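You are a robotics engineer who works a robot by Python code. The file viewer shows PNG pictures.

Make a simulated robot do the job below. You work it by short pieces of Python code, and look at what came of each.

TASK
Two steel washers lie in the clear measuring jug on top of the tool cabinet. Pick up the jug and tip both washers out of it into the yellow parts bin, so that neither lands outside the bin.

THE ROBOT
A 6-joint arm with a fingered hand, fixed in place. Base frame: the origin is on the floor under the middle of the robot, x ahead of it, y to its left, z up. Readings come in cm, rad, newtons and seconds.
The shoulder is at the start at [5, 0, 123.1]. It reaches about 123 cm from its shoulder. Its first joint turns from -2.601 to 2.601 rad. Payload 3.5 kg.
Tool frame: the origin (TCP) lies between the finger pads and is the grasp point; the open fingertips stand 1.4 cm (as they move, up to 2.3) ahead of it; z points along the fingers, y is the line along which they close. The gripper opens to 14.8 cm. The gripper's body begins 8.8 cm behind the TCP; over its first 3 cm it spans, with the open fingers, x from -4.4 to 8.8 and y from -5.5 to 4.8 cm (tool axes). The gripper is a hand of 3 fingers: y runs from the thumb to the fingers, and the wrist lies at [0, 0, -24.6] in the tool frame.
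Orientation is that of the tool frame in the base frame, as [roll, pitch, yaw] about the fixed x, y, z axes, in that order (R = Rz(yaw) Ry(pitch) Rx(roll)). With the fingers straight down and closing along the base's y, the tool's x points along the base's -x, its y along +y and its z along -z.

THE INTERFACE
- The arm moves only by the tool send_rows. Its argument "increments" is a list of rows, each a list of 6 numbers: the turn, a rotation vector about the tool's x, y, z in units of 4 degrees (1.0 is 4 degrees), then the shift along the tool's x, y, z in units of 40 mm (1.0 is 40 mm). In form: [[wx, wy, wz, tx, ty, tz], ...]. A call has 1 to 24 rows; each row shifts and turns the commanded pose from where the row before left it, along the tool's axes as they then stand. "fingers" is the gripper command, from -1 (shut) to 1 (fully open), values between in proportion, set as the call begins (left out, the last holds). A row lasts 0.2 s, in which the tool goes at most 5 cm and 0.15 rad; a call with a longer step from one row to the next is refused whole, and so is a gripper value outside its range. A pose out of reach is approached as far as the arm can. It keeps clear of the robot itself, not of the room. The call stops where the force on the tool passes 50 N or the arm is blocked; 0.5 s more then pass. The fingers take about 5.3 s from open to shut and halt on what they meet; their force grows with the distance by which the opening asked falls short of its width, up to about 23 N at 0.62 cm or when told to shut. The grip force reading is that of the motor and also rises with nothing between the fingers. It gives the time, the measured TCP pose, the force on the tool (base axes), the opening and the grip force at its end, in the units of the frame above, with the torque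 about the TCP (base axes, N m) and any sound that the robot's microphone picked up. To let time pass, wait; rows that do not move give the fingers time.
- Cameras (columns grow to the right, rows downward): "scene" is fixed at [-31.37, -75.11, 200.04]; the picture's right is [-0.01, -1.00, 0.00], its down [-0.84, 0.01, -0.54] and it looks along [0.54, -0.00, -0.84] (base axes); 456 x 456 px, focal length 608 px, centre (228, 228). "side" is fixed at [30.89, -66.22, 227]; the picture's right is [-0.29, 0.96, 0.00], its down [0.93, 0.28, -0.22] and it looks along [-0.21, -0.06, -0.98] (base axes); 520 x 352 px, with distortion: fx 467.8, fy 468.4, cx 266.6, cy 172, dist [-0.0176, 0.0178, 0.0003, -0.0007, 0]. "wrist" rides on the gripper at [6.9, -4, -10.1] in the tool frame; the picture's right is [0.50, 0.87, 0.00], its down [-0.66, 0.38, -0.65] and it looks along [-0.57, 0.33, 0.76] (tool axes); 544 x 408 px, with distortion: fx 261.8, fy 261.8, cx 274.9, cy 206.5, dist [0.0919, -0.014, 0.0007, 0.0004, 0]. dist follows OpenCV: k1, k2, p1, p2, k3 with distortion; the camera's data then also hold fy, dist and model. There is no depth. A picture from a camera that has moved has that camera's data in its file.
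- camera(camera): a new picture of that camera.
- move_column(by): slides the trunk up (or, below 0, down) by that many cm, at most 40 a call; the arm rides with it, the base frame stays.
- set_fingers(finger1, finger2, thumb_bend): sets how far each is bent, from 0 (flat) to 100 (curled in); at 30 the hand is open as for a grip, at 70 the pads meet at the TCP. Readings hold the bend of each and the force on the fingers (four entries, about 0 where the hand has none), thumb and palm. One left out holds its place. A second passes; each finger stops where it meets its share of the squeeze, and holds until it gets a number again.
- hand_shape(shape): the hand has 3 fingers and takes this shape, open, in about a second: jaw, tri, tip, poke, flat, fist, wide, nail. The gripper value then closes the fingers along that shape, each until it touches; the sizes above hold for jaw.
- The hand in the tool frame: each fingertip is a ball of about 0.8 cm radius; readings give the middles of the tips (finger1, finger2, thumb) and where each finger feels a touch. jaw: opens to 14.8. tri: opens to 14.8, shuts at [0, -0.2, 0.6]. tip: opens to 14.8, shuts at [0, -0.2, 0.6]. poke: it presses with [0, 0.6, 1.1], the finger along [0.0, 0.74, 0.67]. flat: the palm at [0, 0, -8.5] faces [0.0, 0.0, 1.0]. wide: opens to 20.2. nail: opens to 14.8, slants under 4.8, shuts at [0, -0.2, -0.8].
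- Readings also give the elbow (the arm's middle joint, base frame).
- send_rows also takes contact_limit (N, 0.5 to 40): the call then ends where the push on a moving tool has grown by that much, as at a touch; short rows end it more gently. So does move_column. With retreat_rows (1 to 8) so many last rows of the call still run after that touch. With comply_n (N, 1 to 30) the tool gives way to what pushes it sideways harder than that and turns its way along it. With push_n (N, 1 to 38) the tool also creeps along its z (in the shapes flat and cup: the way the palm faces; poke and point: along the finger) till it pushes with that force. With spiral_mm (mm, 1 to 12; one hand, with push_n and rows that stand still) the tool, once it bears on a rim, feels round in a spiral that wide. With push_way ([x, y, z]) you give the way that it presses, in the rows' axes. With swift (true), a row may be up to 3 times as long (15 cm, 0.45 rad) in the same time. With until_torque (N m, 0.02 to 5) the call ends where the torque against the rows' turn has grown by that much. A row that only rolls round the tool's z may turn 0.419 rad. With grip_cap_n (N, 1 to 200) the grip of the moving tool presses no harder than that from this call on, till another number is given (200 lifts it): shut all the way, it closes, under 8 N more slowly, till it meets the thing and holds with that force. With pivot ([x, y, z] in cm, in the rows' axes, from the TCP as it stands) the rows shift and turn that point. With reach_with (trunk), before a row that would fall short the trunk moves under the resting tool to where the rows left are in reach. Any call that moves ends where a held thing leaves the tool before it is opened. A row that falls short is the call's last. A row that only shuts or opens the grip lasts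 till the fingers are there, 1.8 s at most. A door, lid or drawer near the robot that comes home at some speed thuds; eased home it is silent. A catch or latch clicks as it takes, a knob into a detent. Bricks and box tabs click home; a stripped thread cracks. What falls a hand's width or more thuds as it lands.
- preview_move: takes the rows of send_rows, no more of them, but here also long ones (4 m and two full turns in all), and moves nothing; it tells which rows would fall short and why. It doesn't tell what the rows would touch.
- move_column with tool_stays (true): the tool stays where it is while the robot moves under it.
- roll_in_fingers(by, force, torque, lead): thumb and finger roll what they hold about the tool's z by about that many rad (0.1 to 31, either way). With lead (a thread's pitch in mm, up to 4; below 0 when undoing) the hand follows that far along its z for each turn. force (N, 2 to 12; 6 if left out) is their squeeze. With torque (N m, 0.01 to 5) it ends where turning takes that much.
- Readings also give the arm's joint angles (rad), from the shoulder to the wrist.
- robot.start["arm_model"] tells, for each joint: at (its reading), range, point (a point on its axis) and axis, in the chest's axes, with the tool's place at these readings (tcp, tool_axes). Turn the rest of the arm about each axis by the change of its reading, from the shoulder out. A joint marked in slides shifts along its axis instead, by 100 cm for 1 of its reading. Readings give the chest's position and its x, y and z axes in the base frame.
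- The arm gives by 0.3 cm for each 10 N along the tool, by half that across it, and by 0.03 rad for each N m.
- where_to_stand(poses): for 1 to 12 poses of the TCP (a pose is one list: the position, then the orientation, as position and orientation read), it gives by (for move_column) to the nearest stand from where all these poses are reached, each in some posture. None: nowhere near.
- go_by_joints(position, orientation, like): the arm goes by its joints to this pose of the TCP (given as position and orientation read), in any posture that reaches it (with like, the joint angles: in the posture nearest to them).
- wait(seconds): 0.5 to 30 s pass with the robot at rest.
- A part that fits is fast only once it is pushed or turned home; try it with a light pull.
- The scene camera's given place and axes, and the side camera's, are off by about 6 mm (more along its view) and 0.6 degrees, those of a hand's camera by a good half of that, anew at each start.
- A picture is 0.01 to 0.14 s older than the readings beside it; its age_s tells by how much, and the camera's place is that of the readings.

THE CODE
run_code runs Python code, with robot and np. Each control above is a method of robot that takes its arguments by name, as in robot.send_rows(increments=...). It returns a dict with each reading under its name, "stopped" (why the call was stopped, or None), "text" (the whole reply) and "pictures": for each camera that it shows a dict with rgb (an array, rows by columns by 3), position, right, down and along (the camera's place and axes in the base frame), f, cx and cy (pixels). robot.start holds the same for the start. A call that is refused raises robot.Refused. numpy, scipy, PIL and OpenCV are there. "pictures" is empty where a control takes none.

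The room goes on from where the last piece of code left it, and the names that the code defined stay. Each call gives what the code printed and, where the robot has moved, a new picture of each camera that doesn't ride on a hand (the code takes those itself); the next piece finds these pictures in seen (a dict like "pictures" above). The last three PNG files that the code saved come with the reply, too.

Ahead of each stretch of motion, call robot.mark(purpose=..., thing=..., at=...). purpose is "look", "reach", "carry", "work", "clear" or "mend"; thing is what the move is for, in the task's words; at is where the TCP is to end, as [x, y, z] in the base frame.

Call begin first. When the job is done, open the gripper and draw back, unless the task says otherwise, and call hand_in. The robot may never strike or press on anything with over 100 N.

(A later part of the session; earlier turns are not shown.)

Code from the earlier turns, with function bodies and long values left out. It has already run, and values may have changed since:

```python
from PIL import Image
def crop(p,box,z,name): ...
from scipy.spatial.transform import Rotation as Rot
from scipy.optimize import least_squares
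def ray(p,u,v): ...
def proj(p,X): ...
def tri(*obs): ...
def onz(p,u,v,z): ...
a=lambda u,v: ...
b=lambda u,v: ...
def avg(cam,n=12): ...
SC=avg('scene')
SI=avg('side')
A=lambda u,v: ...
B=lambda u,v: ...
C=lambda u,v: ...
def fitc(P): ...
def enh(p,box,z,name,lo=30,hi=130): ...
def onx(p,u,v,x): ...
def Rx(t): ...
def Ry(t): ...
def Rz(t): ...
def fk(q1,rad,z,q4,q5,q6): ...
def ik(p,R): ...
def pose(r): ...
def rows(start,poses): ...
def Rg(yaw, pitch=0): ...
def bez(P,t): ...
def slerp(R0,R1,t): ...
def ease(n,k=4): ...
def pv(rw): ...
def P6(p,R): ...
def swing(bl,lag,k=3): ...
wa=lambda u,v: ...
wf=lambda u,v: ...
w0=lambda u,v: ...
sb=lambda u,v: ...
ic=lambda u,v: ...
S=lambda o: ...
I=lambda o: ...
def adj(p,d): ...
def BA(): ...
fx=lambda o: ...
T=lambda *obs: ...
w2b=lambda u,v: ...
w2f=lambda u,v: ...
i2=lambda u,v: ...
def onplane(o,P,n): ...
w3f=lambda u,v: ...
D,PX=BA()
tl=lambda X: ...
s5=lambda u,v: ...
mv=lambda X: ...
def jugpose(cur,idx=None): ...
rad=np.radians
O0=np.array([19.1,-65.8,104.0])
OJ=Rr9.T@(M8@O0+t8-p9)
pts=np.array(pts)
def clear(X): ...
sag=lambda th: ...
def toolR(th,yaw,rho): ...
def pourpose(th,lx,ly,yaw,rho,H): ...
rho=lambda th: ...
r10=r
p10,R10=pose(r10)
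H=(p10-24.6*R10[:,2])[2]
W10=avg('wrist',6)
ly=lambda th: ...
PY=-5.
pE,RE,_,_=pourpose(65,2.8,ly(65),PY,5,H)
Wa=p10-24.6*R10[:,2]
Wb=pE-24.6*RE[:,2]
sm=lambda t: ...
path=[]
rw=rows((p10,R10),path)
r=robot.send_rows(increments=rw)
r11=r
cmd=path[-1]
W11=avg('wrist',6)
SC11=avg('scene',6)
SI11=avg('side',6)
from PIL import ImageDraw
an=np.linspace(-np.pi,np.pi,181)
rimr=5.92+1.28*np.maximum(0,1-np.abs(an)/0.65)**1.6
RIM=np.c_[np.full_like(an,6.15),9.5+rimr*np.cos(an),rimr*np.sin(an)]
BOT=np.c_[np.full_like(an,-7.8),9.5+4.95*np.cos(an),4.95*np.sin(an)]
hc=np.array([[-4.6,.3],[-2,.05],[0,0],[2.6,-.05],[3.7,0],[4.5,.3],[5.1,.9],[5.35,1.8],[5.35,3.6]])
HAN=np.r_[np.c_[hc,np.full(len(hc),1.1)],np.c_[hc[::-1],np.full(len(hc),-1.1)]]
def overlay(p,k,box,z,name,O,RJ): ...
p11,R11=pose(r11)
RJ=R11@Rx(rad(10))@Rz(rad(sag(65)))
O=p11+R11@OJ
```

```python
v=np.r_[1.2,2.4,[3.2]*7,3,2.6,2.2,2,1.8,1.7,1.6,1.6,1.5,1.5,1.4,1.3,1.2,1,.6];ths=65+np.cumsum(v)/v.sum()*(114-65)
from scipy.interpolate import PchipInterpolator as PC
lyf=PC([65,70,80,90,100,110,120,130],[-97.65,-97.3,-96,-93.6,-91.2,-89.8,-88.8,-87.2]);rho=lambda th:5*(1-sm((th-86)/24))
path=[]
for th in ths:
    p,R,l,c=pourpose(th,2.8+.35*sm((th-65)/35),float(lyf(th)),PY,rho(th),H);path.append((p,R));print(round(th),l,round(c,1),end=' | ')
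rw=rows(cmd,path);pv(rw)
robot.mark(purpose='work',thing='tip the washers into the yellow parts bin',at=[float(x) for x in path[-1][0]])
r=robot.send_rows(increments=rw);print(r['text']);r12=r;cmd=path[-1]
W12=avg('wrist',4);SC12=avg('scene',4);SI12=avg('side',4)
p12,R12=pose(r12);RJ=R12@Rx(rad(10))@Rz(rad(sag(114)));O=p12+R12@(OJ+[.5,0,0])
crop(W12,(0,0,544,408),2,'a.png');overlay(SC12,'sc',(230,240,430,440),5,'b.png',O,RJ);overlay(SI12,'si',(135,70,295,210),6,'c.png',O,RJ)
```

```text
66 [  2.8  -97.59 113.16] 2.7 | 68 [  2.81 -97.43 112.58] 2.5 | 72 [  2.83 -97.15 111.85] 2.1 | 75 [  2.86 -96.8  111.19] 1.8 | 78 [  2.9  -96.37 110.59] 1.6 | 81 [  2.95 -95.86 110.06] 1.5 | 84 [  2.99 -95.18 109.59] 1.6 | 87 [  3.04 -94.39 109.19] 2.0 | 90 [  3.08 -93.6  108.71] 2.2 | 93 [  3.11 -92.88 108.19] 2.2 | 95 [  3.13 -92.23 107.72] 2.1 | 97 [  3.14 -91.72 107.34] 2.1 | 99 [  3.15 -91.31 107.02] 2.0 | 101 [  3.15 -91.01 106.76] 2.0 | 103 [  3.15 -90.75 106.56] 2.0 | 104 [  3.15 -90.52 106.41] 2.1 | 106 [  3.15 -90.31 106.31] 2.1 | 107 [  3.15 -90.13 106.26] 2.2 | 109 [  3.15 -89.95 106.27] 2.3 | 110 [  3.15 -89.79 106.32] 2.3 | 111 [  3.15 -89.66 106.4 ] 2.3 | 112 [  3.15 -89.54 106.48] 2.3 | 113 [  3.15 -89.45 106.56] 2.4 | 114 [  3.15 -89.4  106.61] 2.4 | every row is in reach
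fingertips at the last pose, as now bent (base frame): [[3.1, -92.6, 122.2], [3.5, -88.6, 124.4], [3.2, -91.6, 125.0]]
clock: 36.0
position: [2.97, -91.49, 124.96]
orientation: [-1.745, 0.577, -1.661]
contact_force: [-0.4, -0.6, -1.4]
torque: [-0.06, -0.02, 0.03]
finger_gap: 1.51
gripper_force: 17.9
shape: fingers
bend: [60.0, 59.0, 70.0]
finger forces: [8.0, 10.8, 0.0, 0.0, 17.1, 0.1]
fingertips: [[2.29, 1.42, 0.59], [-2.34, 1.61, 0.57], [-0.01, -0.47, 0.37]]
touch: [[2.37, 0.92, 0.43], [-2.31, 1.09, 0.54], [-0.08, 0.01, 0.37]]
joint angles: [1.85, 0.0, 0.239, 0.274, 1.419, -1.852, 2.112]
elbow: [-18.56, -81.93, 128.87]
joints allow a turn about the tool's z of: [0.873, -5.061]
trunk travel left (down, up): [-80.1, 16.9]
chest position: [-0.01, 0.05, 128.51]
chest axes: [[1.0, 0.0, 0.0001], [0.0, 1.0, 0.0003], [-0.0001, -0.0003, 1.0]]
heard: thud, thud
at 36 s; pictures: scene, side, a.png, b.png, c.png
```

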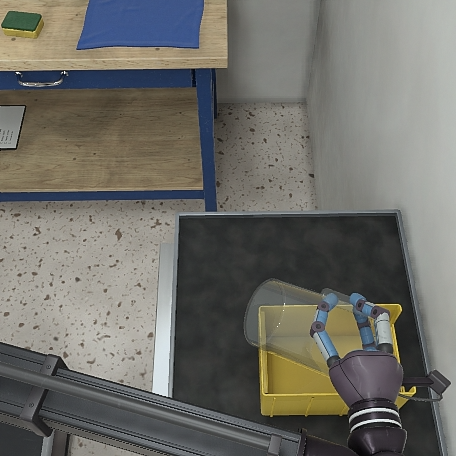

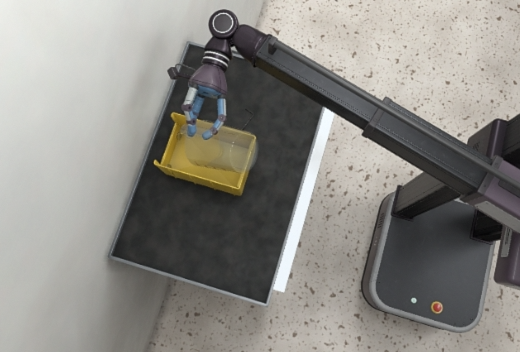

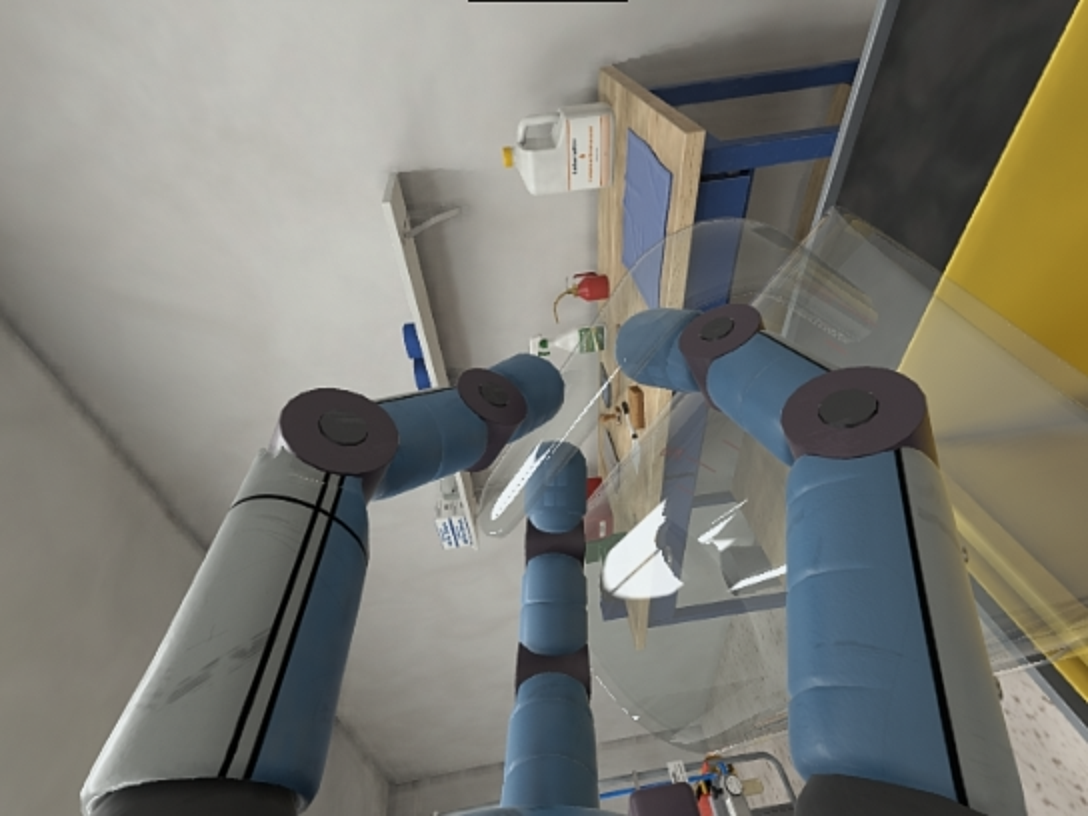

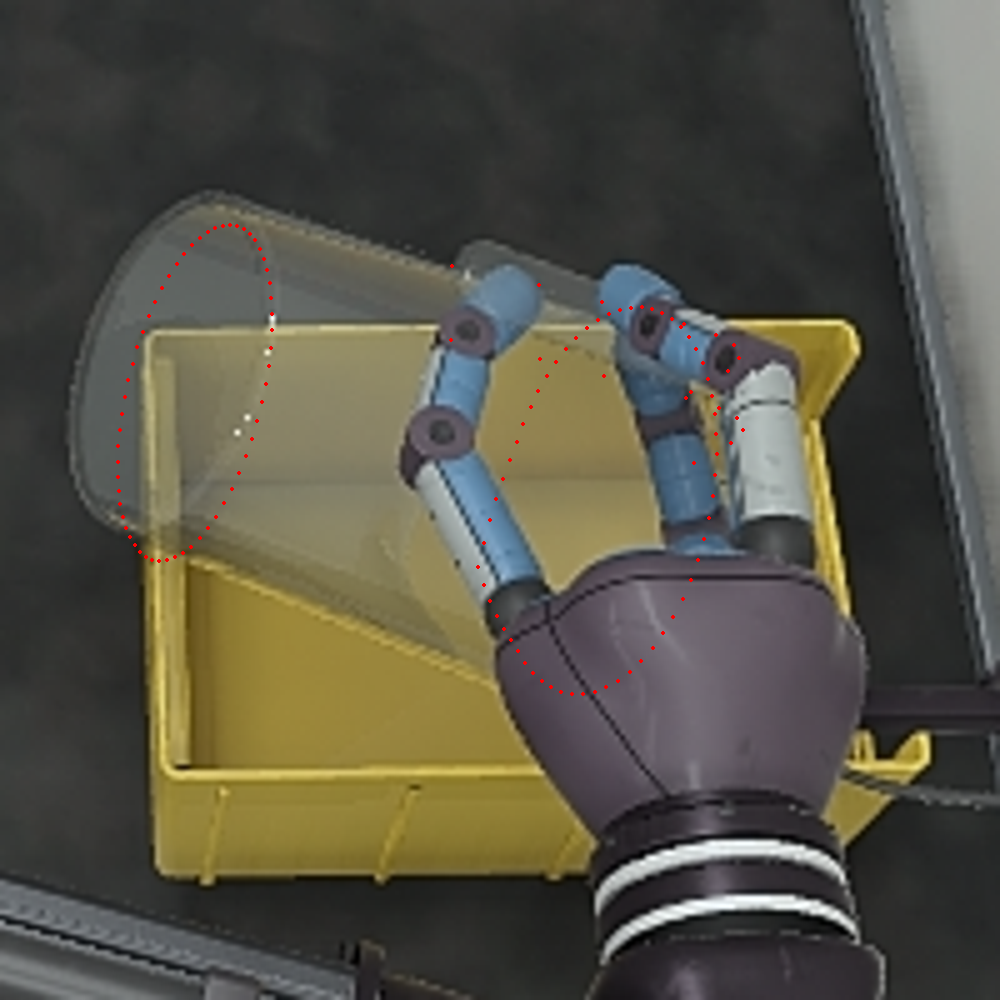

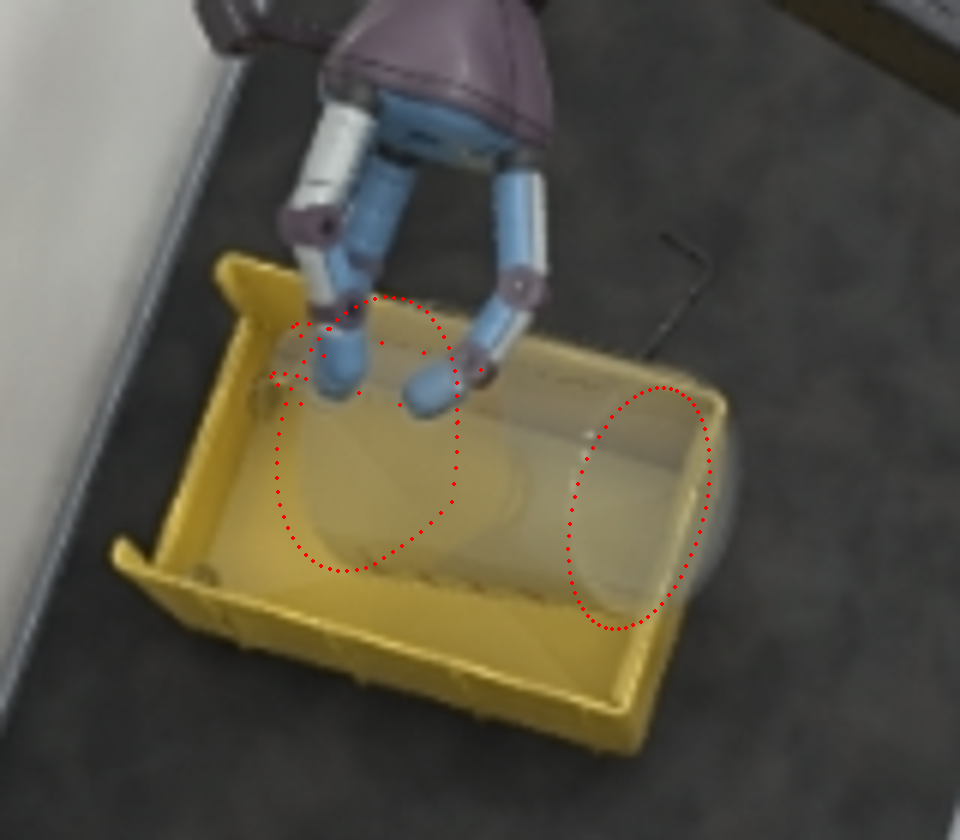

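```python
SI12=avg('side',12);crop(SI12,(145,105,265,200),9,'a.png')
print('tool now',Rot.from_matrix(cmd[1]@Rg(0).T).as_euler('ZYX',degrees=True))
e0=Rot.from_matrix(cmd[1]@Rg(0).T).as_euler('ZYX',degrees=True)
RJe,RTe=toolR(0,4.3,0);e1=Rot.from_matrix(RTe@Rg(0).T).as_euler('ZYX',degrees=True);print(e1)
Rflat=Rg(-5.7);Wb=O0-Rflat@[0,.7,.3]-24.6*Rflat[:,2];Wb[2]=H;Wa=cmd[0]-24.6*cmd[1][:,2]
e1=np.array([-5.7,0,-13.])
def back(N=34):
    out=[]
    for k in range(1,N+1):
        v=sm(k/30);u=sm((k-13)/(N-13));g=sm(k/13)
        e=[e0[0]+(e1[0]-e0[0])*v,e0[1]+(e1[1]-e0[1])*g,e0[2]+(e1[2]-e0[2])*v]
        R=Rot.from_euler('ZYX',e,degrees=True).as_matrix()@Rg(0)
        W=Wa+(Wb-Wa)*np.array([u,.85*u+.15*v,0]);out.append((W+24.6*R[:,2],R,e[2]))
    return out
bp=back()
for p,R,ro in bp:
    print(round(ro),p,[round(clear(p+R@OJ+pts@(R@Rx(rad(y))@Rz(rad(sg))).T),1) for y in (6,13) for sg in ((-5,3) if ro>60 else (0,14))])
rwb=rows(cmd,[x[:2] for x in bp]);print(np.linalg.norm(np.array(rwb)[:,:3],axis=1).max()*4);pv(rwb[:24])
```

```text
tool now [  0.5    8.37 123.47]
[ -5.38  -2.53 -14.49]
123 [  2.93 -91.41 125.06] [np.float64(2.0), np.float64(2.2), np.float64(2.2), np.float64(2.1)]
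122 [  2.95 -91.39 125.23] [np.float64(2.2), np.float64(2.4), np.float64(2.2), np.float64(2.2)]
120 [  2.99 -91.37 125.48] [np.float64(2.4), np.float64(2.6), np.float64(2.2), np.float64(2.2)]
117 [  3.02 -91.33 125.81] [np.float64(2.8), np.float64(2.9), np.float64(2.3), np.float64(2.2)]
113 [  3.06 -91.29 126.18] [np.float64(3.2), np.float64(3.1), np.float64(2.5), np.float64(2.3)]
109 [  3.1  -91.24 126.58] [np.float64(3.4), np.float64(3.2), np.float64(2.6), np.float64(2.3)]
105 [  3.13 -91.18 126.99] [np.float64(3.7), np.float64(3.4), np.float64(2.8), np.float64(2.4)]
100 [  3.15 -91.12 127.4 ] [np.float64(4.1), np.float64(3.7), np.float64(3.2), np.float64(2.6)]
94 [  3.17 -91.05 127.77] [np.float64(4.1), np.float64(4.0), np.float64(3.7), np.float64(3.0)]
88 [  3.17 -90.97 128.1 ] [np.float64(4.7), np.float64(4.4), np.float64(4.5), np.float64(3.6)]
82 [  3.17 -90.9  128.35] [np.float64(4.7), np.float64(4.8), np.float64(4.3), np.float64(4.3)]
75 [  3.17 -90.82 128.52] [np.float64(4.5), np.float64(5.0), np.float64(4.0), np.float64(4.6)]
69 [  3.17 -90.73 128.58] [np.float64(4.4), np.float64(4.7), np.float64(3.9), np.float64(4.2)]
62 [  3.27 -90.49 128.58] [np.float64(4.4), np.float64(4.5), np.float64(3.9), np.float64(4.0)]
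55 [  3.56 -89.94 128.58] [np.float64(4.3), np.float64(4.5), np.float64(3.9), np.float64(4.1)]
48 [  4.03 -89.12 128.58] [np.float64(4.4), np.float64(4.2), np.float64(4.0), np.float64(3.8)]
42 [  4.65 -88.06 128.58] [np.float64(4.7), np.float64(4.0), np.float64(4.4), np.float64(3.7)]
35 [  5.4  -86.79 128.58] [np.float64(5.2), np.float64(4.0), np.float64(5.0), np.float64(3.8)]
29 [  6.26 -85.35 128.58] [np.float64(5.9), np.float64(4.3), np.float64(5.8), np.float64(4.1)]
22 [  7.22 -83.77 128.58] [np.float64(6.8), np.float64(4.8), np.float64(6.8), np.float64(4.7)]
16 [  8.25 -82.08 128.58] [np.float64(8.0), np.float64(5.5), np.float64(8.0), np.float64(5.5)]
11 [  9.33 -80.32 128.58] [np.float64(9.2), np.float64(6.4), np.float64(9.2), np.float64(6.4)]
6 [ 10.44 -78.51 128.58] [np.float64(10.4), np.float64(7.4), np.float64(10.4), np.float64(7.5)]
1 [ 11.56 -76.69 128.58] [np.float64(11.6), np.float64(8.4), np.float64(11.6), np.float64(8.5)]
-3 [ 12.67 -74.9  128.58] [np.float64(12.2), np.float64(9.4), np.float64(12.3), np.float64(9.5)]
-6 [ 13.75 -73.16 128.58] [np.float64(12.7), np.float64(10.3), np.float64(12.8), np.float64(10.5)]
-9 [ 14.78 -71.51 128.58] [np.float64(13.2), np.float64(11.1), np.float64(13.3), np.float64(11.3)]
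-11 [ 15.74 -69.98 128.58] [np.float64(13.6), np.float64(11.7), np.float64(13.8), np.float64(11.8)]
-13 [ 16.61 -68.61 128.58] [np.float64(14.1), np.float64(12.0), np.float64(14.3), np.float64(12.2)]
-13 [ 17.37 -67.42 128.58] [np.float64(14.4), np.float64(12.2), np.float64(14.6), np.float64(12.5)]
-13 [ 18.   -66.44 128.58] [np.float64(14.7), np.float64(12.4), np.float64(14.9), np.float64(12.7)]
-13 [ 18.47 -65.7  128.58] [np.float64(14.9), np.float64(12.5), np.float64(15.2), np.float64(12.9)]
-13 [ 18.77 -65.24 128.58] [np.float64(15.1), np.float64(12.7), np.float64(15.3), np.float64(13.1)]
-13 [ 18.87 -65.07 128.58] [np.float64(15.1), np.float64(12.7), np.float64(15.4), np.float64(13.1)]
6.820417235512827
every row is in reach
fingertips at the last pose, as now bent (base frame): [[12.1, -78.2, 130.7], [12.1, -78.3, 126.1], [11.9, -76.2, 128.5]]
at 36 s; pictures: scene, side, a.png
```

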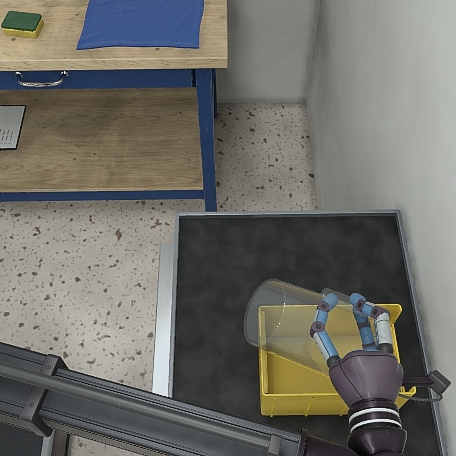

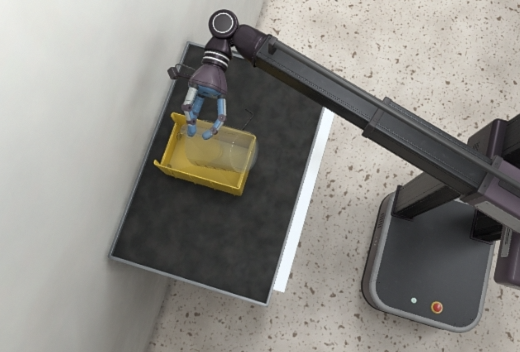

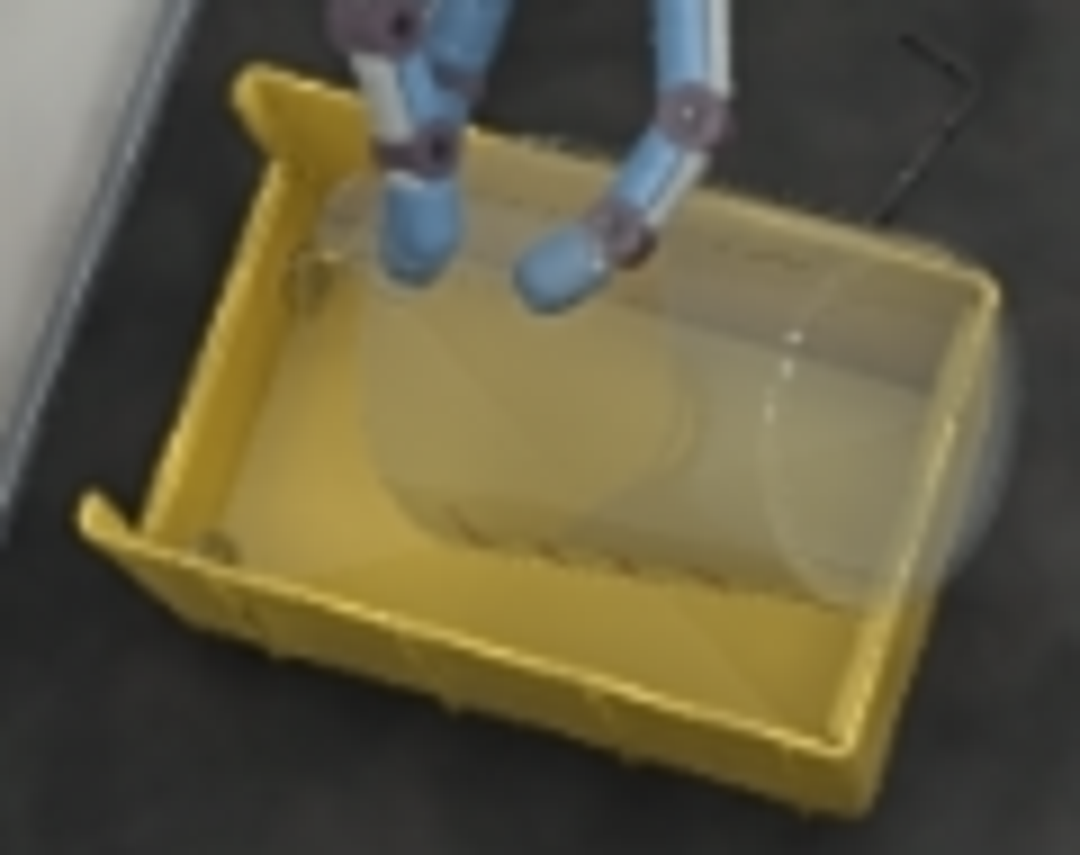

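```python
bp=[]
for k,v in enumerate(ease(24,5),1):
    u=sm((k-5)/19);g=sm(k/10)
    e=[e0[0]+(e1[0]-e0[0])*v,e0[1]+(e1[1]-e0[1])*g,e0[2]+(e1[2]-e0[2])*v]
    R=Rot.from_euler('ZYX',e,degrees=True).as_matrix()@Rg(0)
    W=Wa+(Wb-Wa)*u;bp.append((W+24.6*R[:,2],R,e[2]))
cl=[min(clear(p+R@OJ+pts@(R@Rx(rad(y))@Rz(rad(sg))).T) for y in (6,13) for sg in ((-5,3) if ro>60 else (0,14))) for p,R,ro in bp]
print(np.array(cl));assert min(cl)>1.8
rwb=rows(cmd,[x[:2] for x in bp]);t=robot.preview_move(increments=rwb)['text'];assert t.startswith('every'),t
robot.mark(purpose='carry',thing='measuring jug',at=[18.9,-65.1,104.0])
r=robot.send_rows(increments=rwb);print(r['text']);r13=r;cmd=bp[-1][:2]
W13=avg('wrist',6);SC13=avg('scene',6);SI13=avg('side',6)
p13,R13=pose(r13);RJ=R13@Rx(rad(10))@Rz(rad(13));O=p13+R13@OJ
overlay(W13,'w',(0,0,544,408),2,'a.png',O,RJ);overlay(SC13,'sc',(140,110,300,270),6,'b.png',O,RJ);overlay(SI13,'si',(145,105,315,265),6,'c.png',O,RJ)
```

```text
[ 2.04  2.13  2.19  2.32  2.42  2.67  3.02  3.56  3.29  2.97  2.86  2.81
  2.71  2.88  3.41  4.24  5.32  6.57  7.95  9.42 10.7  11.72 12.41 12.74]
clock: 41.4
position: [18.74, -65.02, 128.47]
orientation: [1.581, -1.349, 1.462]
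contact_force: [-0.5, -0.1, -2.3]
torque: [0.14, 0.01, -0.02]
finger_gap: 1.62
gripper_force: 16.0
shape: fingers
bend: [59.0, 59.0, 70.0]
finger forces: [10.4, 5.8, 0.0, 0.0, 16.1, 0.1]
fingertips: [[2.2, 1.68, 0.58], [-2.39, 1.35, 0.74], [-0.01, -0.47, 0.37]]
touch: [[2.31, 1.27, 0.45], [-2.35, 0.66, 0.55], [-0.14, 0.02, 0.35]]
joint angles: [1.738, 0.0, 0.082, 0.113, 1.569, -1.642, -0.223]
elbow: [-3.76, -52.68, 128.59]
joints allow a turn about the tool's z of: [3.142, -2.793]
trunk travel left (down, up): [-80.1, 16.9]
chest position: [-0.01, 0.06, 128.52]
chest axes: [[1.0, 0.0, 0.0], [0.0, 1.0, 0.0002], [0.0, -0.0002, 1.0]]
at 41 s; pictures: scene, side, a.png, b.png, c.png
```

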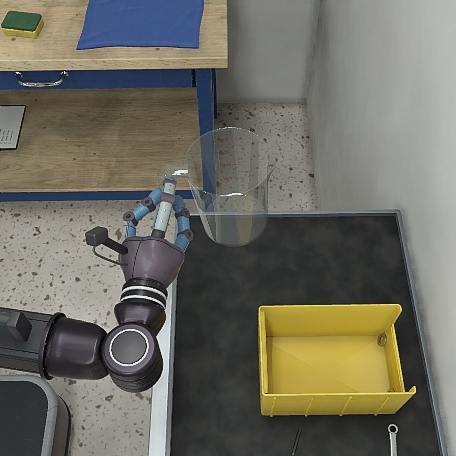

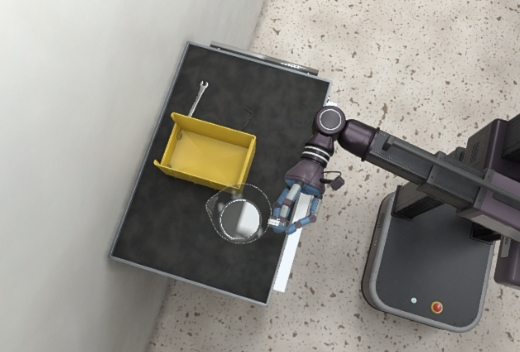

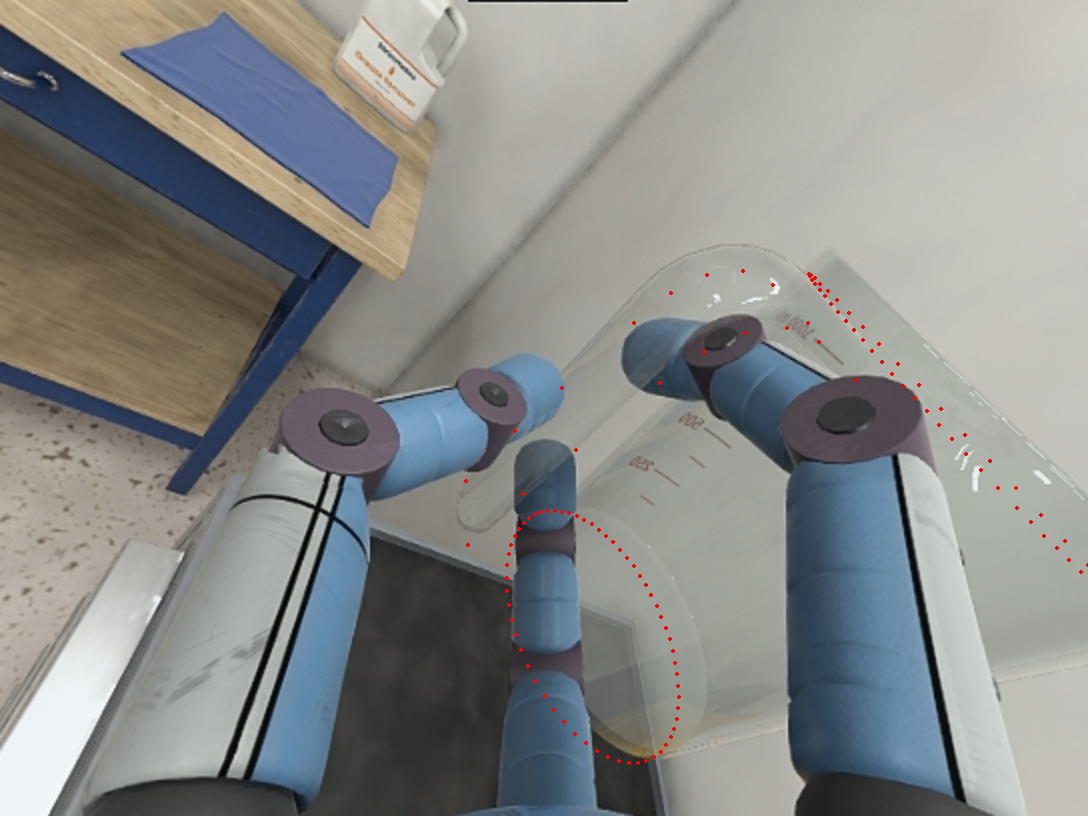

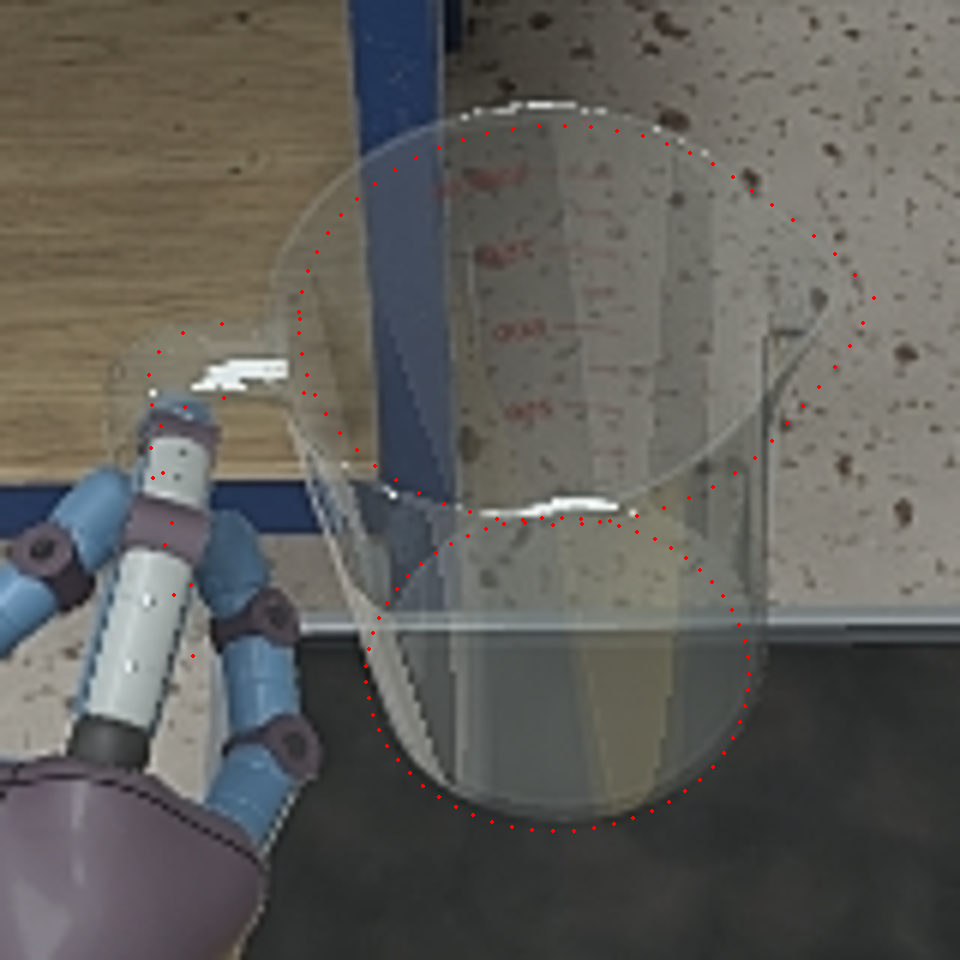

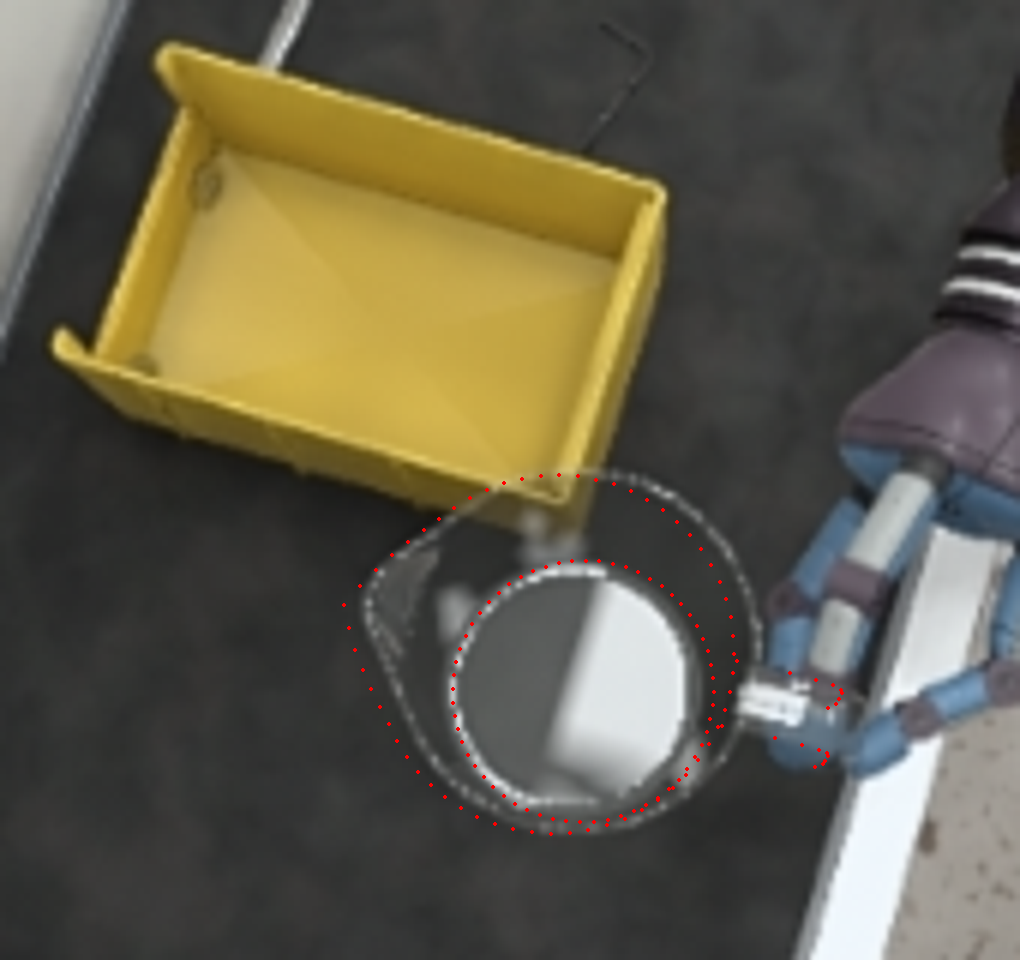

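```python
sc6=lambda u,v:('sc',SC,140+u/6,110+v/6);si6=lambda u,v:('si',SI,145+u/6,105+v/6);ww=lambda u,v:('w',W13,u/2,v/2)
rimo=[sc6(*q) for q in [(272,310),(330,190),(465,117),(545,104),(665,130),(800,250),(828,298),(780,385),(632,512),(500,514),(390,492),(295,410)]]+[si6(*q) for q in [(365,600),(410,540),(520,482),(660,490),(745,580),(760,650),(700,770),(570,830),(450,790),(395,690)]]+[ww(831,248),ww(955,372)]
boto=[sc6(*q) for q in [(560,822),(680,795),(765,680),(450,790)]]+[si6(*q) for q in [(450,690),(570,565),(700,690),(560,808)]]+[ww(706,690),ww(650,756),ww(650,546)]
def f(x):
    RJ=R13@Rx(x[3])@Rz(x[4])@Ry(x[5]);O=p13+R13@x[:3];res=[]
    for C_,obs in ((RIM,rimo),(BOT,boto)):
        for k,p,u,v in obs:
            q=proj(adj(p,D[k]),O+C_@RJ.T);a0=q[:-1];d=q[1:]-a0;tt=np.clip(((np.array([u,v])-a0)*d).sum(1)/(d*d).sum(1),0,1)
            res.append(np.linalg.norm(a0+tt[:,None]*d-[u,v],axis=1).min()/(2 if k=='w' else 1))
    return res
o=least_squares(f,[.2,.7,.3,rad(10),rad(8),0]);x=o.x;print(x[:3],np.degrees(x[3:]),np.abs(o.fun).max())
RJ=R13@Rx(x[3])@Rz(x[4])@Ry(x[5]);O=p13+R13@x[:3];Bw=O+BOT@RJ.T
print('pinch',O,'bottom z',Bw[:,2].min(),Bw[:,2].max(),'centre',Bw.mean(0),'up',RJ[:,0],'spout',RJ[:,1])
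```

```text
[0.3  0.73 0.43] [7.11 9.14 0.52] 2.954441261169351
pinch [ 19.1  -65.71 128.92] bottom z 121.3925002660364 122.0225382300338 centre [ 19.18 -75.64 121.71] up [0.02 0.06 1.  ] spout [ 0.02 -1.    0.06]
at 41 s; pictures: none, as the robot has not moved
```

```python
robot.mark(purpose='carry',thing='measuring jug',at=[18.8,-65.05,103.75])
r=robot.move_column(by=-24.7);print(r['text'])
assert r['stopped'] is None
r=robot.send_rows(increments=[[0,0,d/4,0,0,0] for d in (1,1.5,2.5,3,3,2)]);print(r['text']);r14=r
W14=avg('wrist',6);SC14=avg('scene',6);SI14=avg('side',6)
crop(W14,(0,0,544,408),2,'a.png');crop(SC14,(140,210,280,350),7,'b.png');crop(SI14,(205,160,315,270),8,'c.png')
```

```text
clock: 44.6
position: [18.82, -65.06, 103.76]
orientation: [1.583, -1.348, 1.461]
contact_force: [0.4, 0.2, -1.9]
torque: [0.15, 0.0, 0.0]
finger_gap: 1.62
gripper_force: 16.8
shape: fingers
bend: [59.0, 59.0, 70.0]
finger forces: [10.4, 5.7, 0.0, 0.0, 16.0, 0.1]
fingertips: [[2.2, 1.68, 0.58], [-2.39, 1.35, 0.74], [-0.01, -0.47, 0.37]]
touch: [[2.31, 1.31, 0.33], [-2.4, 0.71, 0.5], [-0.17, 0.0, 0.35]]
joint angles: [1.738, 0.0, 0.082, 0.113, 1.567, -1.641, -0.223]
elbow: [-3.79, -52.67, 103.69]
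trunk travel left (down, up): [-55.4, 41.6]
chest position: [0.05, -0.04, 103.86]
chest axes: [[1.0, 0.0, 0.0001], [0.0, 1.0, 0.0002], [-0.0001, -0.0002, 1.0]]
clock: 46.3
position: [18.91, -65.01, 103.91]
orientation: [1.97, -1.567, 1.072]
contact_force: [-0.7, -0.6, 0.7]
torque: [-0.02, 0.03, 0.03]
finger_gap: 1.53
gripper_force: 17.5
shape: fingers
bend: [59.0, 59.0, 71.0]
finger forces: [8.5, 9.0, 0.0, 0.1, 16.5, 0.0]
fingertips: [[2.36, 1.51, 0.58], [-2.37, 1.67, 0.53], [0.03, -0.46, 0.29]]
touch: [[2.39, 1.0, 0.4], [-2.35, 1.24, 0.33], [0.04, 0.15, 0.34]]
joint angles: [1.738, 0.0, 0.082, 0.113, 1.569, -1.639, -0.003]
elbow: [-3.79, -52.67, 103.69]
joints allow a turn about the tool's z of: [2.967, -2.967]
trunk travel left (down, up): [-55.4, 41.6]
chest position: [0.05, -0.02, 103.87]
chest axes: [[1.0, 0.0, 0.0001], [0.0, 1.0, 0.0], [-0.0001, 0.0, 1.0]]
at 46 s; pictures: scene, side, a.png, b.png, c.png
```

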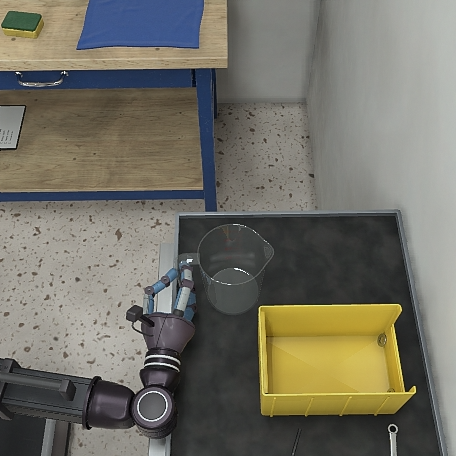

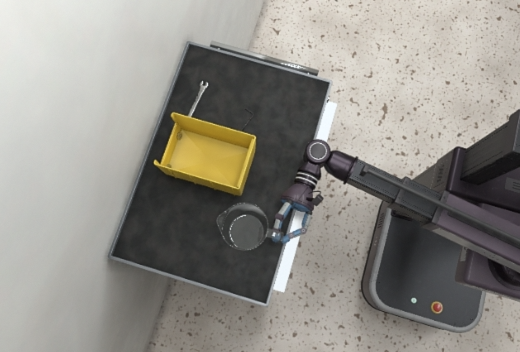

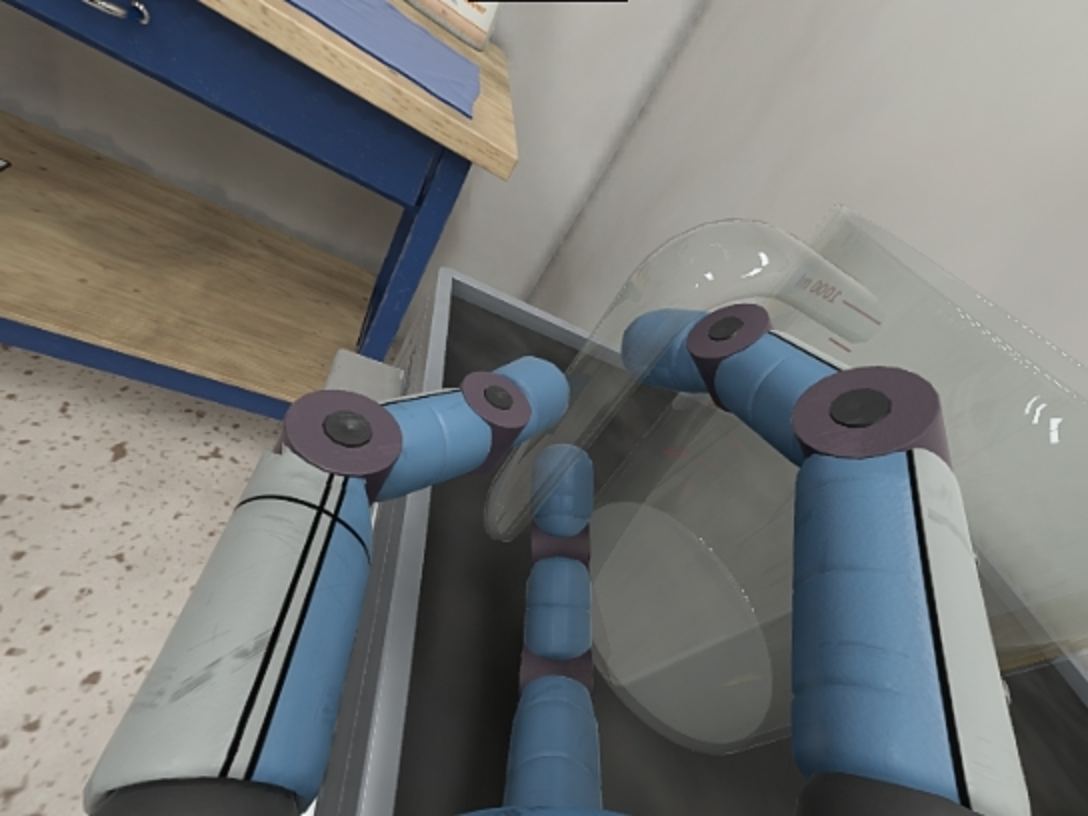

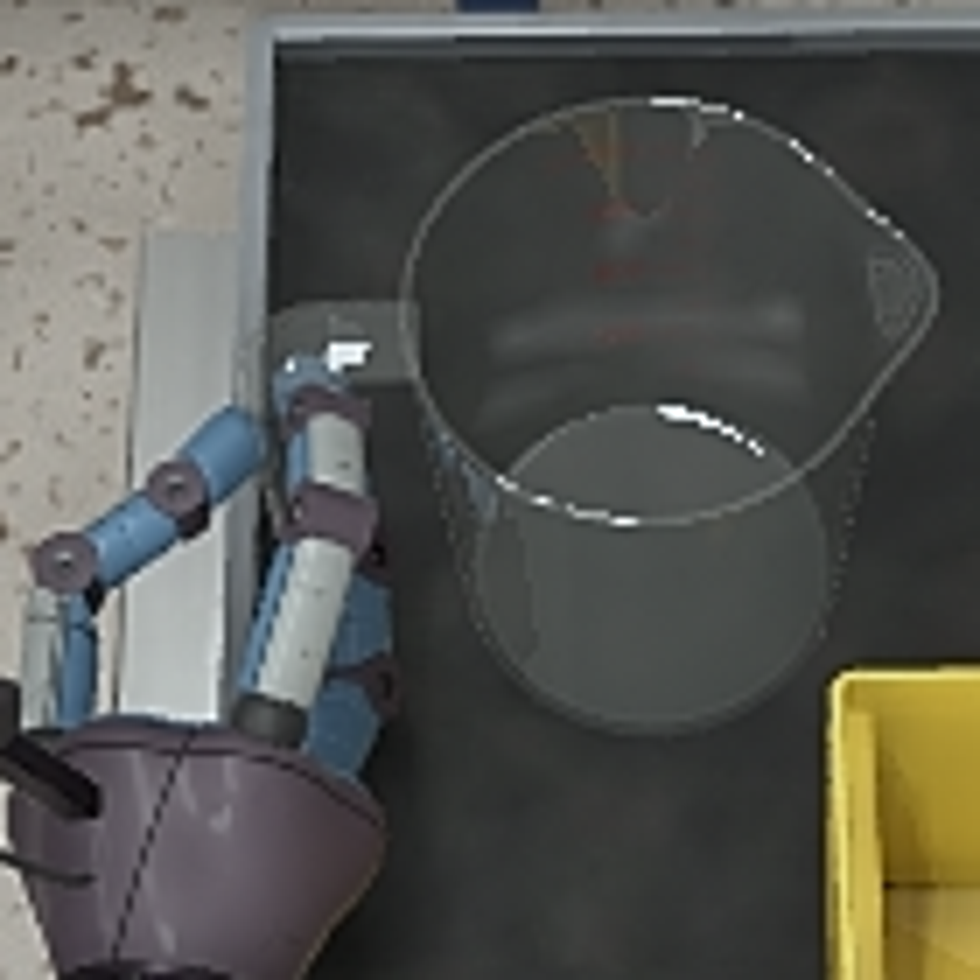

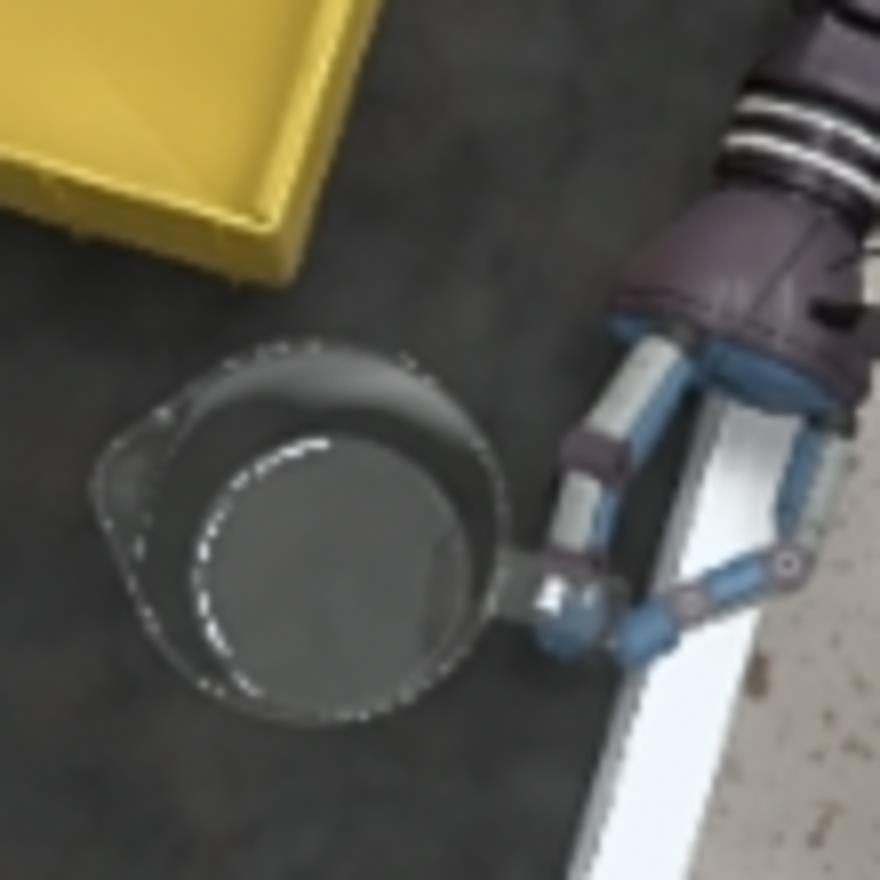

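```python
p14,R14=pose(r14)
robot.mark(purpose='clear',thing='measuring jug',at=[13.5,-66.0,103.9])
r=robot.set_fingers(finger1=58,finger2=58,thumb_bend=57);print(r['text'])
E=np.array([13.5,-66.0,p14[2]])
path=[(p14+R14@[0,.5,0],R14)]+[(bez([p14+R14@[0,.5,0],p14+R14@[0,1.0,-.3],E],t),R14) for t in ease(7,2)]
rw=rows((p14,R14),path);pv(rw)
r=robot.send_rows(increments=rw);print(r['text']);r15=r
crop(avg('wrist',4),(0,0,544,408),2,'a.png')
```

```text
clock: 47.7
position: [18.87, -65.05, 103.87]
orientation: [-2.181, -1.566, -1.061]
contact_force: [-0.3, -0.4, 0.3]
mean force: [0.16, -0.18, 0.24]
torque: [-0.04, -0.01, 0.0]
finger_gap: 4.24
gripper_force: 0.1
shape: fingers
bend: [57.0, 58.0, 56.0]
finger forces: [0.0, 0.4, 0.0, 0.0, 0.0, 0.1]
fingertips: [[2.83, 1.63, 0.48], [-2.69, 1.48, 0.54], [0.03, -3.32, 0.6]]
touch: [-, [-2.71, 0.8, 0.39], -]
joint angles: [1.738, 0.0, 0.082, 0.113, 1.567, -1.639, 0.003]
elbow: [-3.79, -52.67, 103.69]
trunk travel left (down, up): [-55.4, 41.6]
chest position: [0.05, -0.03, 103.87]
chest axes: [[1.0, 0.0, 0.0001], [0.0, 1.0, 0.0001], [-0.0001, -0.0001, 1.0]]
every row is in reach
fingertips at the last pose, as now bent (base frame): [[13.8, -67.8, 106.6], [13.9, -67.6, 101.1], [14.4, -62.9, 103.9]]
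clock: 49.9
position: [13.36, -66.24, 103.81]
orientation: [-2.269, -1.563, -0.97]
contact_force: [0.1, -0.6, 0.6]
torque: [0.02, 0.02, -0.01]
finger_gap: 4.24
gripper_force: 0.1
shape: fingers
bend: [57.0, 57.0, 56.0]
finger forces: [0.0, 0.0, 0.0, 0.1, 0.1, 0.0]
fingertips: [[2.83, 1.63, 0.48], [-2.79, 1.54, 0.57], [0.03, -3.32, 0.6]]
joint angles: [1.819, 0.0, 0.093, 0.124, 1.567, -1.719, 0.003]
elbow: [-8.73, -54.06, 103.63]
joints allow a turn about the tool's z of: [2.967, -2.967]
trunk travel left (down, up): [-55.4, 41.6]
chest position: [0.05, -0.03, 103.87]
chest axes: [[1.0, 0.0, 0.0001], [0.0, 1.0, 0.0001], [-0.0001, -0.0001, 1.0]]
at 50 s; pictures: scene, side, a.png
```

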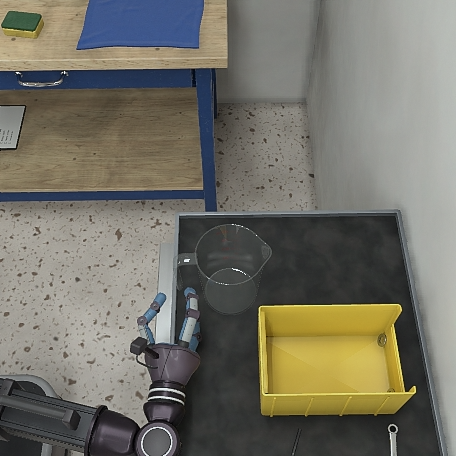

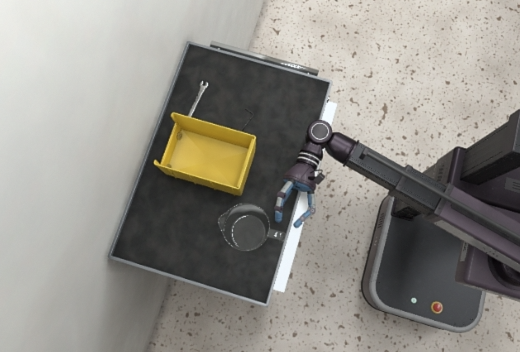

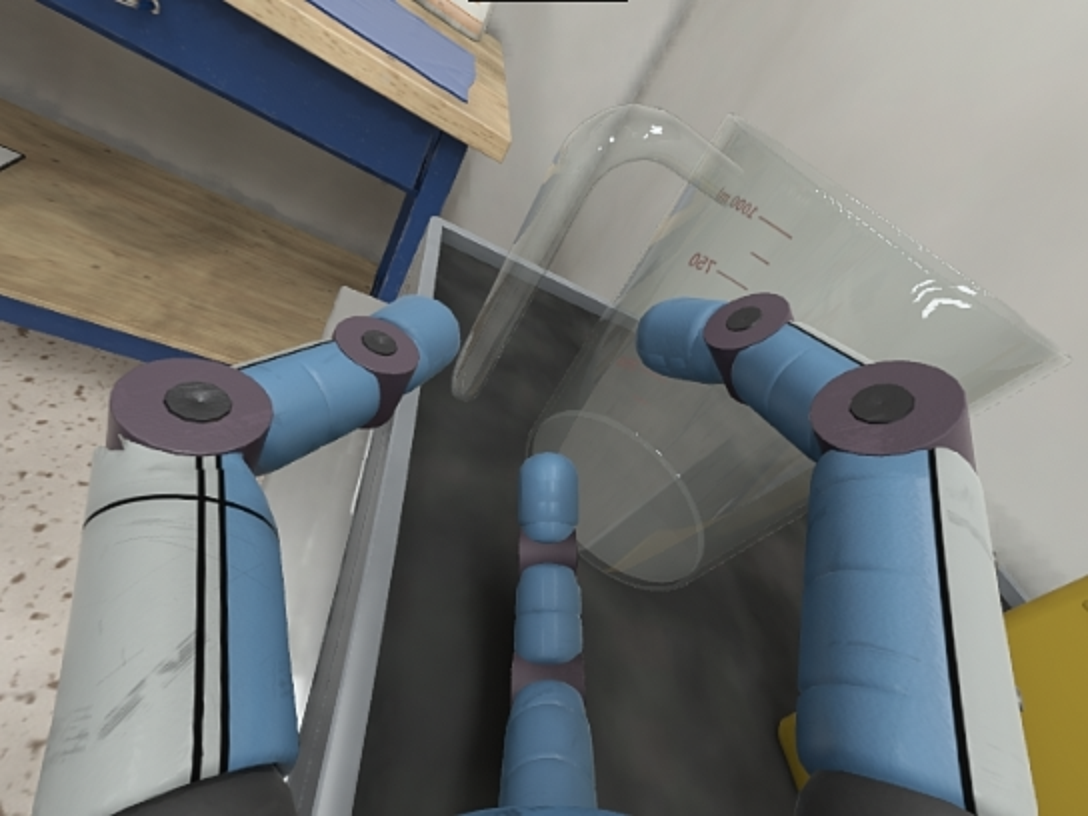

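```python
p15,R15=pose(r15);Wa=p15-24.6*R15[:,2];Wb=Wa+[0,12,0];Rb=Rg(-5.7,-16)
path=[]
for k,u in enumerate(ease(14,3),1):
    R=slerp(R15,Rb,1-(1-u)**2);path.append((Wa+(Wb-Wa)*u+24.6*R[:,2],R))
rw=rows((p15,R15),path);t=robot.preview_move(increments=rw)['text'];assert t.startswith('every'),t
robot.mark(purpose='clear',thing='measuring jug',at=[float(x) for x in path[-1][0]])
r=robot.send_rows(increments=rw,fingers=1);print(r['text'])
SCe=avg('scene',10);SIe=avg('side',10)
crop(SCe,(160,200,440,456),4,'a.png');crop(SIe,(140,70,310,265),5,'b.png')
Image.fromarray(np.hstack([SC['rgb'][200:,150:],SCe['rgb'][200:,150:]])).resize((1224,512),Image.BICUBIC).save('c.png')
```

```text
clock: 53.3
position: [12.5, -54.05, 110.67]
orientation: [0.003, -1.291, 3.035]
contact_force: [0.9, -0.6, 0.6]
torque: [0.0, -0.02, -0.03]
finger_gap: 14.65
gripper_force: 0.1
shape: jaw
bend: [30.0, 30.0, 31.0]
finger forces: [0.0, 0.0, 0.0, 0.0, 0.1, 0.0]
fingertips: [[7.22, 4.16, 0.66], [-7.0, 4.05, 0.63], [0.08, -8.21, 0.66]]
joint angles: [1.873, 0.0, 0.035, 0.065, 1.855, -1.761, 0.054]
elbow: [-8.14, -42.14, 103.95]
joints allow a turn about the tool's z of: [2.967, -2.967]
trunk travel left (down, up): [-55.4, 41.6]
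chest position: [0.05, -0.02, 103.87]
chest axes: [[1.0, 0.0, 0.0001], [0.0, 1.0, 0.0], [-0.0001, 0.0, 1.0]]
at 53 s; pictures: scene, side, a.png, b.png, c.png
```

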